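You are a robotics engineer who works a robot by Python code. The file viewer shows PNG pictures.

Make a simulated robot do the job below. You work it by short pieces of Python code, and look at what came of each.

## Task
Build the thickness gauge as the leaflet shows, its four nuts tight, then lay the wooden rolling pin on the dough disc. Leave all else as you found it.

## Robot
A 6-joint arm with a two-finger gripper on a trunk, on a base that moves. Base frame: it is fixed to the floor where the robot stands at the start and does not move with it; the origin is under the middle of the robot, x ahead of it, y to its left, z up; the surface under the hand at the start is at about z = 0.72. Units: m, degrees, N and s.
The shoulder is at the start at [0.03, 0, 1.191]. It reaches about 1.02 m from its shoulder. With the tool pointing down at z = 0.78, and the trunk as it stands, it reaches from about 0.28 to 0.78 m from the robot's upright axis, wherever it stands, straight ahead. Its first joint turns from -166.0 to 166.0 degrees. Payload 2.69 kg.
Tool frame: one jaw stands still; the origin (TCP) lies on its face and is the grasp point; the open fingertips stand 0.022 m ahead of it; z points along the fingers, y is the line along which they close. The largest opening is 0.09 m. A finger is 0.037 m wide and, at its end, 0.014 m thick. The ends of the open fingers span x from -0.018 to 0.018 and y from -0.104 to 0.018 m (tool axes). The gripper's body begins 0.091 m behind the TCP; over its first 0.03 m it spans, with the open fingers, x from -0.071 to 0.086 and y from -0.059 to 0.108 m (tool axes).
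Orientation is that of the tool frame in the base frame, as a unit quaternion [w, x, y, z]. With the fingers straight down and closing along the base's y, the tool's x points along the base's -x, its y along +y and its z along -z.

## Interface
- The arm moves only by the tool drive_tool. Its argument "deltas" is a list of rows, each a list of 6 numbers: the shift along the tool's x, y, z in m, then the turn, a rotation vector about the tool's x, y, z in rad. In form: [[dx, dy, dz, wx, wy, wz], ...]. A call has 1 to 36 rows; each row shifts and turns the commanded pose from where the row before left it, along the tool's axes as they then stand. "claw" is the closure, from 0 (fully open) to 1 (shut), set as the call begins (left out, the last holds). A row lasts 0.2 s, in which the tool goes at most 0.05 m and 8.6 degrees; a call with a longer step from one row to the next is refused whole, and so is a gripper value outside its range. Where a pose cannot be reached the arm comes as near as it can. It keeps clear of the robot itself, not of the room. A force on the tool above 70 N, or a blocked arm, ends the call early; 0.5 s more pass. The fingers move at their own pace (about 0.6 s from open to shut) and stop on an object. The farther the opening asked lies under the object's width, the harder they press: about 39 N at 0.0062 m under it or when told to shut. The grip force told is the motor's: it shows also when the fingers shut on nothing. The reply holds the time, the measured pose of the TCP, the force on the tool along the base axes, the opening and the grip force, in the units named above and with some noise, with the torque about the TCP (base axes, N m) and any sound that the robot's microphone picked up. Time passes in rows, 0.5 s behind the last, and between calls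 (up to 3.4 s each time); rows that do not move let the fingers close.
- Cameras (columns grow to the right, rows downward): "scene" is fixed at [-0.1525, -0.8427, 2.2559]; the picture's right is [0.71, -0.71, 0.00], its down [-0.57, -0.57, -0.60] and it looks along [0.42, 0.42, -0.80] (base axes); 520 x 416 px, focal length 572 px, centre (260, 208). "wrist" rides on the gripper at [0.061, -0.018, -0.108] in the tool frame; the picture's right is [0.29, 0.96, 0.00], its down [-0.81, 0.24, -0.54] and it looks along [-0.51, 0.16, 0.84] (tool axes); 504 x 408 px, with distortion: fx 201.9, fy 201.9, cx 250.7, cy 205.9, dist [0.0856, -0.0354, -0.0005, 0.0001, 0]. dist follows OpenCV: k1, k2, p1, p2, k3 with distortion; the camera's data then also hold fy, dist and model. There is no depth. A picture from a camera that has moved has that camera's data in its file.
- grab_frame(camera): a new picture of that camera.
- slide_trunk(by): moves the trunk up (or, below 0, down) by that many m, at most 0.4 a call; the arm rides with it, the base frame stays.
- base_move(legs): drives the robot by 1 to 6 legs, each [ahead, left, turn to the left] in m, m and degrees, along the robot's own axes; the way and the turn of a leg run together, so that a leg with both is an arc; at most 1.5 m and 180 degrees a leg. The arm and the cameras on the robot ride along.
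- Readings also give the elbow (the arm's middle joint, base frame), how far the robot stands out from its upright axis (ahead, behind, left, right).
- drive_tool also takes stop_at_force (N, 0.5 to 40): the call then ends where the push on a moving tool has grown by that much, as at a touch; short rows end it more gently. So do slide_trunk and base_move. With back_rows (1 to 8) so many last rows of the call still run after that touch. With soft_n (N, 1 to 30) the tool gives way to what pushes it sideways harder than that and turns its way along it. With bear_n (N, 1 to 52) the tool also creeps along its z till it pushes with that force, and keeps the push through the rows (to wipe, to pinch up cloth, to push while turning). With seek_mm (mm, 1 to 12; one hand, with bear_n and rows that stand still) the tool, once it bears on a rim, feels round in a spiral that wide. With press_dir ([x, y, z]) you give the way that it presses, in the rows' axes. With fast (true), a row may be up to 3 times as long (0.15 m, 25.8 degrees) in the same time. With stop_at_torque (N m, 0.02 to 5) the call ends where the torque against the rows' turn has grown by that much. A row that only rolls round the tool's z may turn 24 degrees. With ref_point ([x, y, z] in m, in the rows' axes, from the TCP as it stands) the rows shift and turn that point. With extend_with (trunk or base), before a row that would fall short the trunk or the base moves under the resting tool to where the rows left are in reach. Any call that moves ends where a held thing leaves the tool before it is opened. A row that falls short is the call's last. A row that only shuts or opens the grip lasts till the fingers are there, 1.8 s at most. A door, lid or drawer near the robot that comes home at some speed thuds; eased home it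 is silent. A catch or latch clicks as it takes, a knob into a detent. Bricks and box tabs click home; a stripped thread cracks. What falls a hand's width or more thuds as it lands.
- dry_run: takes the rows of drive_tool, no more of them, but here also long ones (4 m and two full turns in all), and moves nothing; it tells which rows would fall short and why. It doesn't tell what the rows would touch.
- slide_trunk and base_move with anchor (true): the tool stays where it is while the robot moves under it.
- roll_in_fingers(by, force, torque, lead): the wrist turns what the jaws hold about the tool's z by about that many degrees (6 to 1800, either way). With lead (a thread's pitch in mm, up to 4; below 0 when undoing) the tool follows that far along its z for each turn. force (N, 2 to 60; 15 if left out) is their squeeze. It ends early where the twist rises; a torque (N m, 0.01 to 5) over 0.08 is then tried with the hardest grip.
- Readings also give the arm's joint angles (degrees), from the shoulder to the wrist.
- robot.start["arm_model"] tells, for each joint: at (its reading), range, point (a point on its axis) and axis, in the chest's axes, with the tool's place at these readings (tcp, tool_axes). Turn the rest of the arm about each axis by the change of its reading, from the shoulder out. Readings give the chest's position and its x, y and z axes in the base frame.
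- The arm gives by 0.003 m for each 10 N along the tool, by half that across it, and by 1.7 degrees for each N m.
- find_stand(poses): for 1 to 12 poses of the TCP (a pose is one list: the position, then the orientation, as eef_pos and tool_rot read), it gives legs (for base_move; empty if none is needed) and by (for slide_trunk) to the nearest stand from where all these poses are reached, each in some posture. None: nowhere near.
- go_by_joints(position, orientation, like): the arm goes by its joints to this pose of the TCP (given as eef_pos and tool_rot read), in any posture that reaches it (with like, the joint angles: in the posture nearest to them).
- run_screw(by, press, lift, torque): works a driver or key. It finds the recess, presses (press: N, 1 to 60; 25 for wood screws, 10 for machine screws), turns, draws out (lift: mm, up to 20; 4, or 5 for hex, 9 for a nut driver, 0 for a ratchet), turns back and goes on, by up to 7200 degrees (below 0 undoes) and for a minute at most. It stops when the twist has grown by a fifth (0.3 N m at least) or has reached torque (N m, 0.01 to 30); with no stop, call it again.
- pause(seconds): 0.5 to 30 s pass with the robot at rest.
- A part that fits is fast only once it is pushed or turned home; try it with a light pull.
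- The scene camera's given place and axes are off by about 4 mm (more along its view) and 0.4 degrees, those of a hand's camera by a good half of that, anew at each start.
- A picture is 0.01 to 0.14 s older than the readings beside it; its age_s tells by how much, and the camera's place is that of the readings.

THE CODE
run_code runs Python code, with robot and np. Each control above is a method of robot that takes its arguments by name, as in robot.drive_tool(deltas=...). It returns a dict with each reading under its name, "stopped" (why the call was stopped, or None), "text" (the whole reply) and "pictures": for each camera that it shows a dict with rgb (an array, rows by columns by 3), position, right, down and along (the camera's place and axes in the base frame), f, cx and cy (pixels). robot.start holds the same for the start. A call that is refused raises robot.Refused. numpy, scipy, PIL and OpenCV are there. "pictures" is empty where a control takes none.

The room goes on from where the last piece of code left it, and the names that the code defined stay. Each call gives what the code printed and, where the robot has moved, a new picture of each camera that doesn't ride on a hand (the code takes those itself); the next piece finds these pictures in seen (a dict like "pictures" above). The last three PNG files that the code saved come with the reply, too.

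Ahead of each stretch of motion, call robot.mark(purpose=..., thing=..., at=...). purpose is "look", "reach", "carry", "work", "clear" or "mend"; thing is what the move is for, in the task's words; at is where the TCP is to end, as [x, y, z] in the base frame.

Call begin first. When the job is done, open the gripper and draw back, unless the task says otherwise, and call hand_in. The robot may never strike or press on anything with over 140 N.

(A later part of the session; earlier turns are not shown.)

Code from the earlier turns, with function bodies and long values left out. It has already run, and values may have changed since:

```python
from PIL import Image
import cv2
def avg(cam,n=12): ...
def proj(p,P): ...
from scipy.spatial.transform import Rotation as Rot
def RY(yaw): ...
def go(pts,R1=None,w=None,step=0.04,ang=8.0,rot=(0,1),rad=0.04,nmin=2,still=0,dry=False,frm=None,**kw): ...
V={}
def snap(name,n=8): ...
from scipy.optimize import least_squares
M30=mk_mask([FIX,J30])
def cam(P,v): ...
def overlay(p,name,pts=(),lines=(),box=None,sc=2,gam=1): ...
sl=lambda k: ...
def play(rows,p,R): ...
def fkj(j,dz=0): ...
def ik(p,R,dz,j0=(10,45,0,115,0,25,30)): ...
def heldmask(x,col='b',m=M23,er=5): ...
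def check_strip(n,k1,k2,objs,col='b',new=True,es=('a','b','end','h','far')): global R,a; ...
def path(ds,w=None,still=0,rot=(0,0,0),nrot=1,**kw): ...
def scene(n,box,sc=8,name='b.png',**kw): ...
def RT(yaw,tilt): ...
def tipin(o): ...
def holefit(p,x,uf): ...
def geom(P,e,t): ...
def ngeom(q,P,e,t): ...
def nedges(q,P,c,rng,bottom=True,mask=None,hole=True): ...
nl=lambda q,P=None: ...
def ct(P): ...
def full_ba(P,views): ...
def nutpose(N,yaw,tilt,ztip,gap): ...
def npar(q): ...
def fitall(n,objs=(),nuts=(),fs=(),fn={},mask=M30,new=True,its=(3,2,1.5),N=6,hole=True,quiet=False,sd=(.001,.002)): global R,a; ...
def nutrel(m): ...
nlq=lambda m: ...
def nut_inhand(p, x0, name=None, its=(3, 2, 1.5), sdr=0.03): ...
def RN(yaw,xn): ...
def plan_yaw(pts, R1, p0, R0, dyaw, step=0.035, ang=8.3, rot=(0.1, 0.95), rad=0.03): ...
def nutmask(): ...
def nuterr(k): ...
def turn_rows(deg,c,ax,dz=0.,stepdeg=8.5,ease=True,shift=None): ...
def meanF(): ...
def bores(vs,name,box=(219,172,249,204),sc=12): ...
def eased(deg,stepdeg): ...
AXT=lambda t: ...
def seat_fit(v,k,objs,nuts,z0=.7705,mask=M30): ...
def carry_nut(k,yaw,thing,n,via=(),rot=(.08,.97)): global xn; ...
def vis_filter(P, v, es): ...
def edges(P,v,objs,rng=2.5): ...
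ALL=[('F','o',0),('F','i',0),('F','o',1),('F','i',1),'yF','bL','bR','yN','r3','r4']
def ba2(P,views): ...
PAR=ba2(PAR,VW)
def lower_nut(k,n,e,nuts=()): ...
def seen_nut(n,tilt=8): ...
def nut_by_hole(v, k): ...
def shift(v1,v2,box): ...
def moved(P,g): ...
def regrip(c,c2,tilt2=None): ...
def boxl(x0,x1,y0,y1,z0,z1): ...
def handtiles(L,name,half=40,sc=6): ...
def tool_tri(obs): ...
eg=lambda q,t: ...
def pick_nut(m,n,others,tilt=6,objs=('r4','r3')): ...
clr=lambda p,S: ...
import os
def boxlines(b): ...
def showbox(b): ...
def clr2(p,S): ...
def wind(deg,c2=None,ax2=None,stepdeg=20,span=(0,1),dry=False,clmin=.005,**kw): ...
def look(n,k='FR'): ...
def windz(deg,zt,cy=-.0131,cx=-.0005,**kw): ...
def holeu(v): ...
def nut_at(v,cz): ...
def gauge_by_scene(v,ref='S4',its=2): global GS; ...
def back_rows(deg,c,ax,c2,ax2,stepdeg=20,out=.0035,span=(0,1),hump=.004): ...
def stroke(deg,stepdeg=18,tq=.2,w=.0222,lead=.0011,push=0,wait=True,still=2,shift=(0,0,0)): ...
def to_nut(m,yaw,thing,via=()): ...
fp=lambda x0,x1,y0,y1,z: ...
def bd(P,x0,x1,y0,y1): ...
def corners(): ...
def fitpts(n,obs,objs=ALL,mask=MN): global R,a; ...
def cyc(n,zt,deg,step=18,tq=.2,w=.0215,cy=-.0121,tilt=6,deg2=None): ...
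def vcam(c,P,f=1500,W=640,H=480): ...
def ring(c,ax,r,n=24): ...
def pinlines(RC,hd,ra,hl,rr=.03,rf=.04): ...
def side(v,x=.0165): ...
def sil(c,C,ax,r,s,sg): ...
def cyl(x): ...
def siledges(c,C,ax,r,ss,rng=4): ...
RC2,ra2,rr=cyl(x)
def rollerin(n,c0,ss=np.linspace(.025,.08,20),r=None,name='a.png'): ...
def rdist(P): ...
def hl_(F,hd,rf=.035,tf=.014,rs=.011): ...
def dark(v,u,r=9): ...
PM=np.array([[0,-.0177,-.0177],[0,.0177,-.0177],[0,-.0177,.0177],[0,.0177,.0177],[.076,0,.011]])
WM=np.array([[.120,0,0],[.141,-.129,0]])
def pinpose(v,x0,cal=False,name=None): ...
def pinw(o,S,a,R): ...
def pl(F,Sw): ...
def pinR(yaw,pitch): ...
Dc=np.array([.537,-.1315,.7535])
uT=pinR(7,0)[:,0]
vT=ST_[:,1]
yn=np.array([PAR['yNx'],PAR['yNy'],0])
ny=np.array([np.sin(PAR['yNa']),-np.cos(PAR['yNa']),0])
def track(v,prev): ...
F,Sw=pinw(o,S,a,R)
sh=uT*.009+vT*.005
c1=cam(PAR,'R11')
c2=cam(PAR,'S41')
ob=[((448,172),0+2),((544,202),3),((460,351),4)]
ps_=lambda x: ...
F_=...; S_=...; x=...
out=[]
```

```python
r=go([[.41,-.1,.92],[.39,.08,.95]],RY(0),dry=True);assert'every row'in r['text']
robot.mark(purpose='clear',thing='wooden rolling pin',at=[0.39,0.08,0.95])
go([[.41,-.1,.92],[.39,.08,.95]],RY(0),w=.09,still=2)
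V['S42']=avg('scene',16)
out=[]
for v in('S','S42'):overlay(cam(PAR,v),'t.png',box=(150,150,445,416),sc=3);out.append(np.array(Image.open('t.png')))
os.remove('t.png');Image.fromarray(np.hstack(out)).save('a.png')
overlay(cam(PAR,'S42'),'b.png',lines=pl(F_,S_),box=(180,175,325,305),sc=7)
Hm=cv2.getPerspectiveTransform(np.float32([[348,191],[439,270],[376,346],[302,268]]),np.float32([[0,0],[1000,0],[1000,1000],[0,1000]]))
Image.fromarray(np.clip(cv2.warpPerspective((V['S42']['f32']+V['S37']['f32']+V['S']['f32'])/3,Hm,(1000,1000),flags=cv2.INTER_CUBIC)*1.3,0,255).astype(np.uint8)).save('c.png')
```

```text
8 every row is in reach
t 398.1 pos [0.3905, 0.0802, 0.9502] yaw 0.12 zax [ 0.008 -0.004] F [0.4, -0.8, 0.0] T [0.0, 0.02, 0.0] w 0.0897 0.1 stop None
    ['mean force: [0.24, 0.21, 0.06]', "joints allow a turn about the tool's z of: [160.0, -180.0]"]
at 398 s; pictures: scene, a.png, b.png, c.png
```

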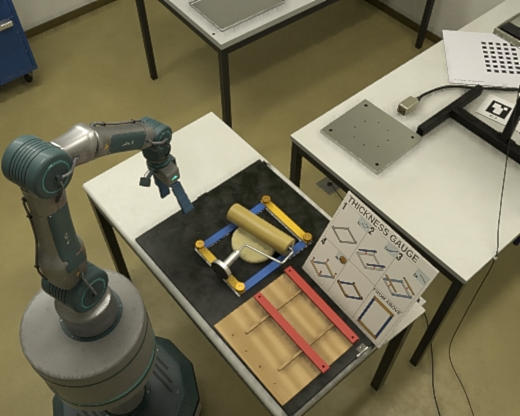

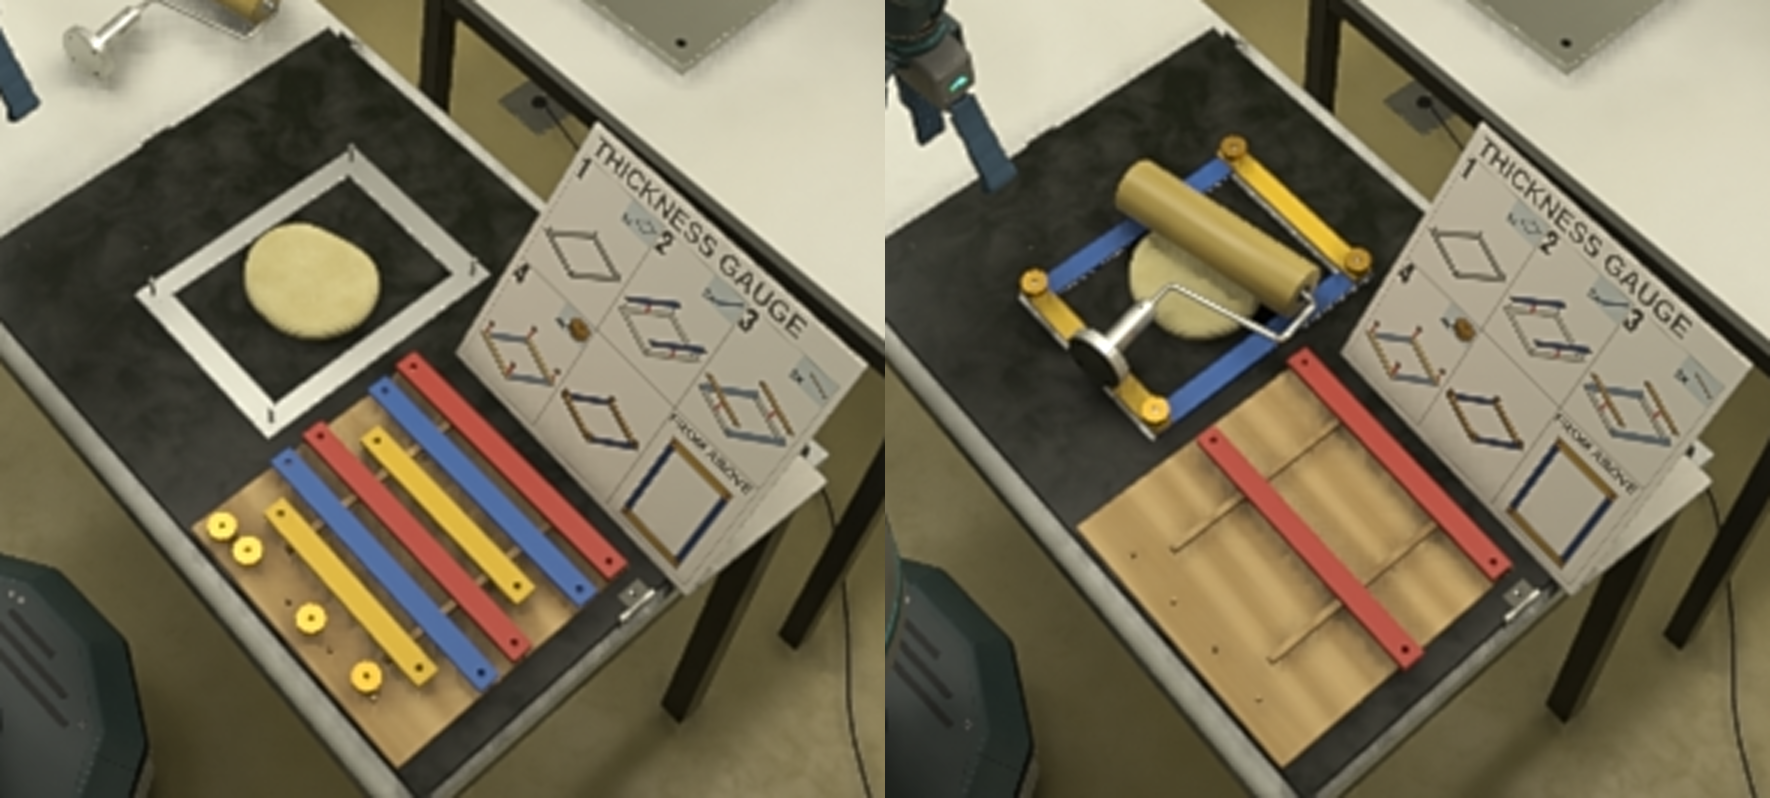

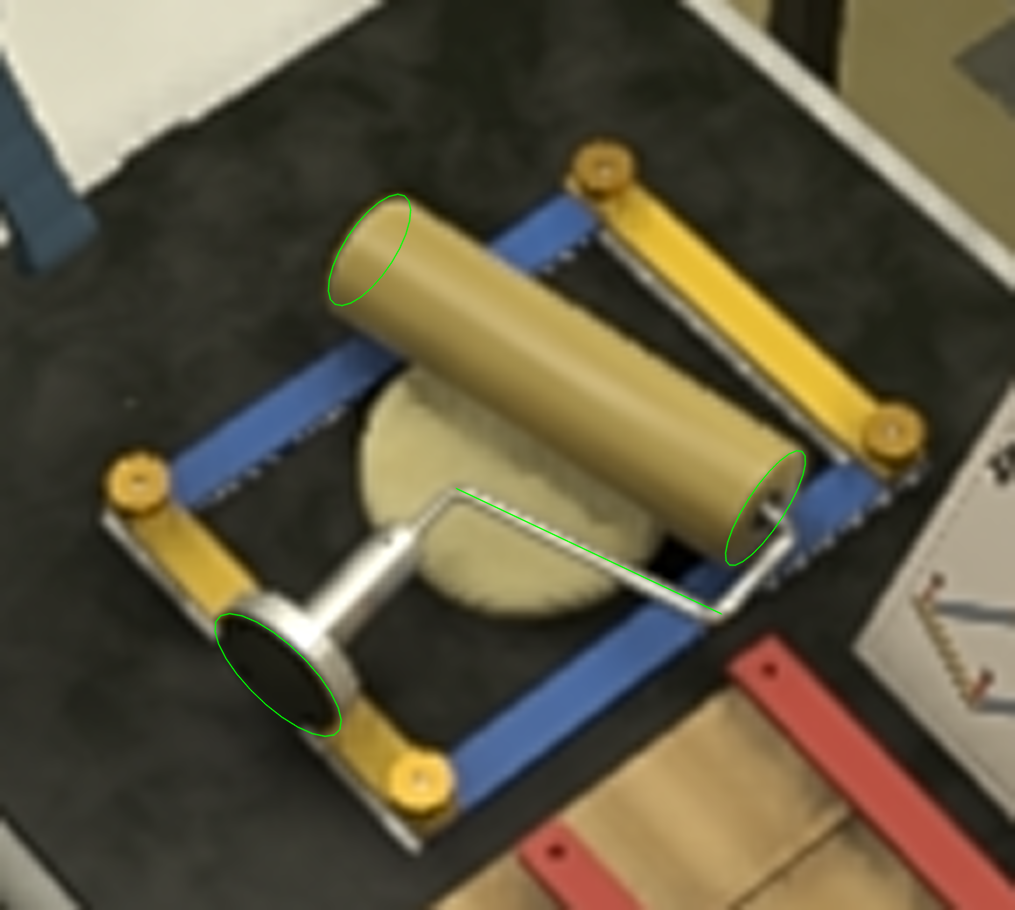

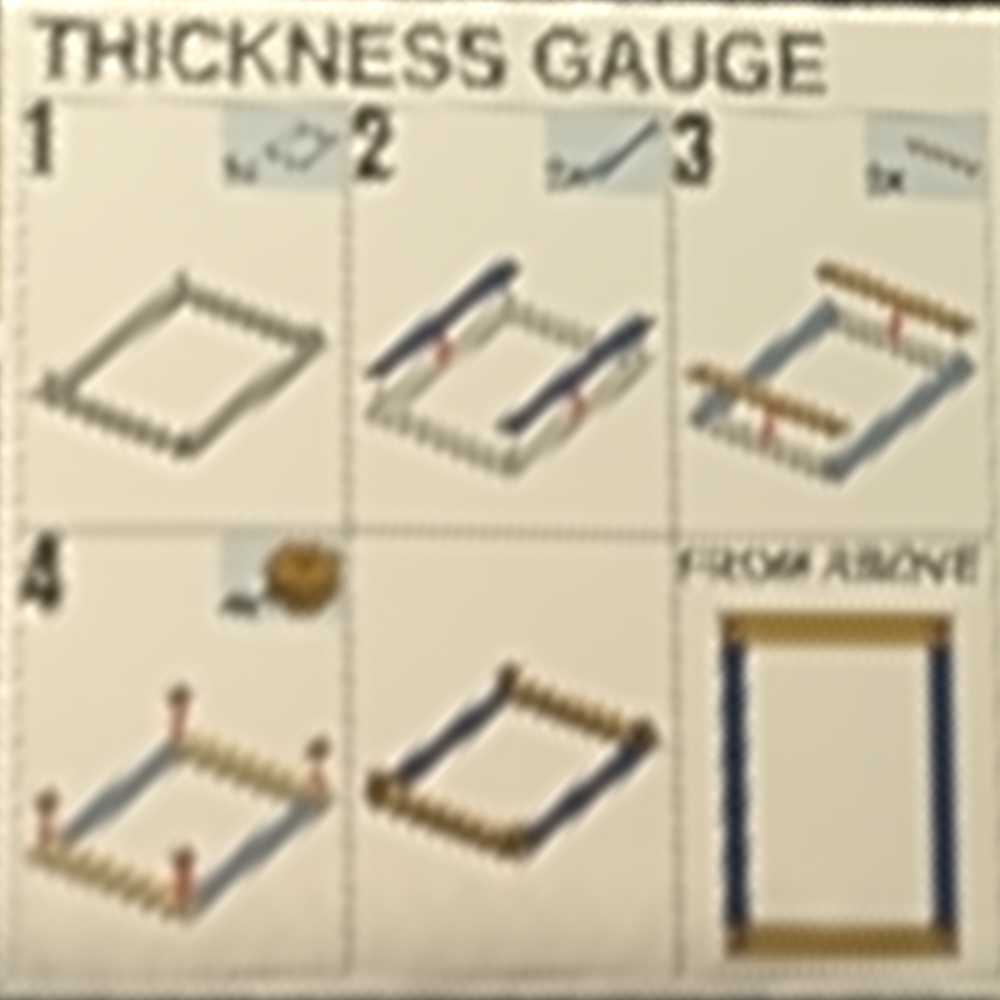

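```python
V['S43']=avg('scene',16)
for box in((262,232,300,268),(208,258,234,284)):
    g=[np.ascontiguousarray(V[v]['f32'][box[1]:box[3],box[0]:box[2]].mean(2),dtype=np.float32) for v in('S41','S42','S43')]
    print([cv2.findTransformECC(g[0],h,np.eye(2,3,dtype=np.float32),cv2.MOTION_TRANSLATION)[1][:,2].round(3) for h in g[1:]])
```

```text
[array([-0.009,  0.004], dtype=float32), array([-0.011,  0.005], dtype=float32)]
[array([-0.178, -0.022], dtype=float32), array([-0.179, -0.019], dtype=float32)]
at 398 s; pictures: none, as the robot has not moved
```

Request:
hand_in()

```text
Handed in.
```

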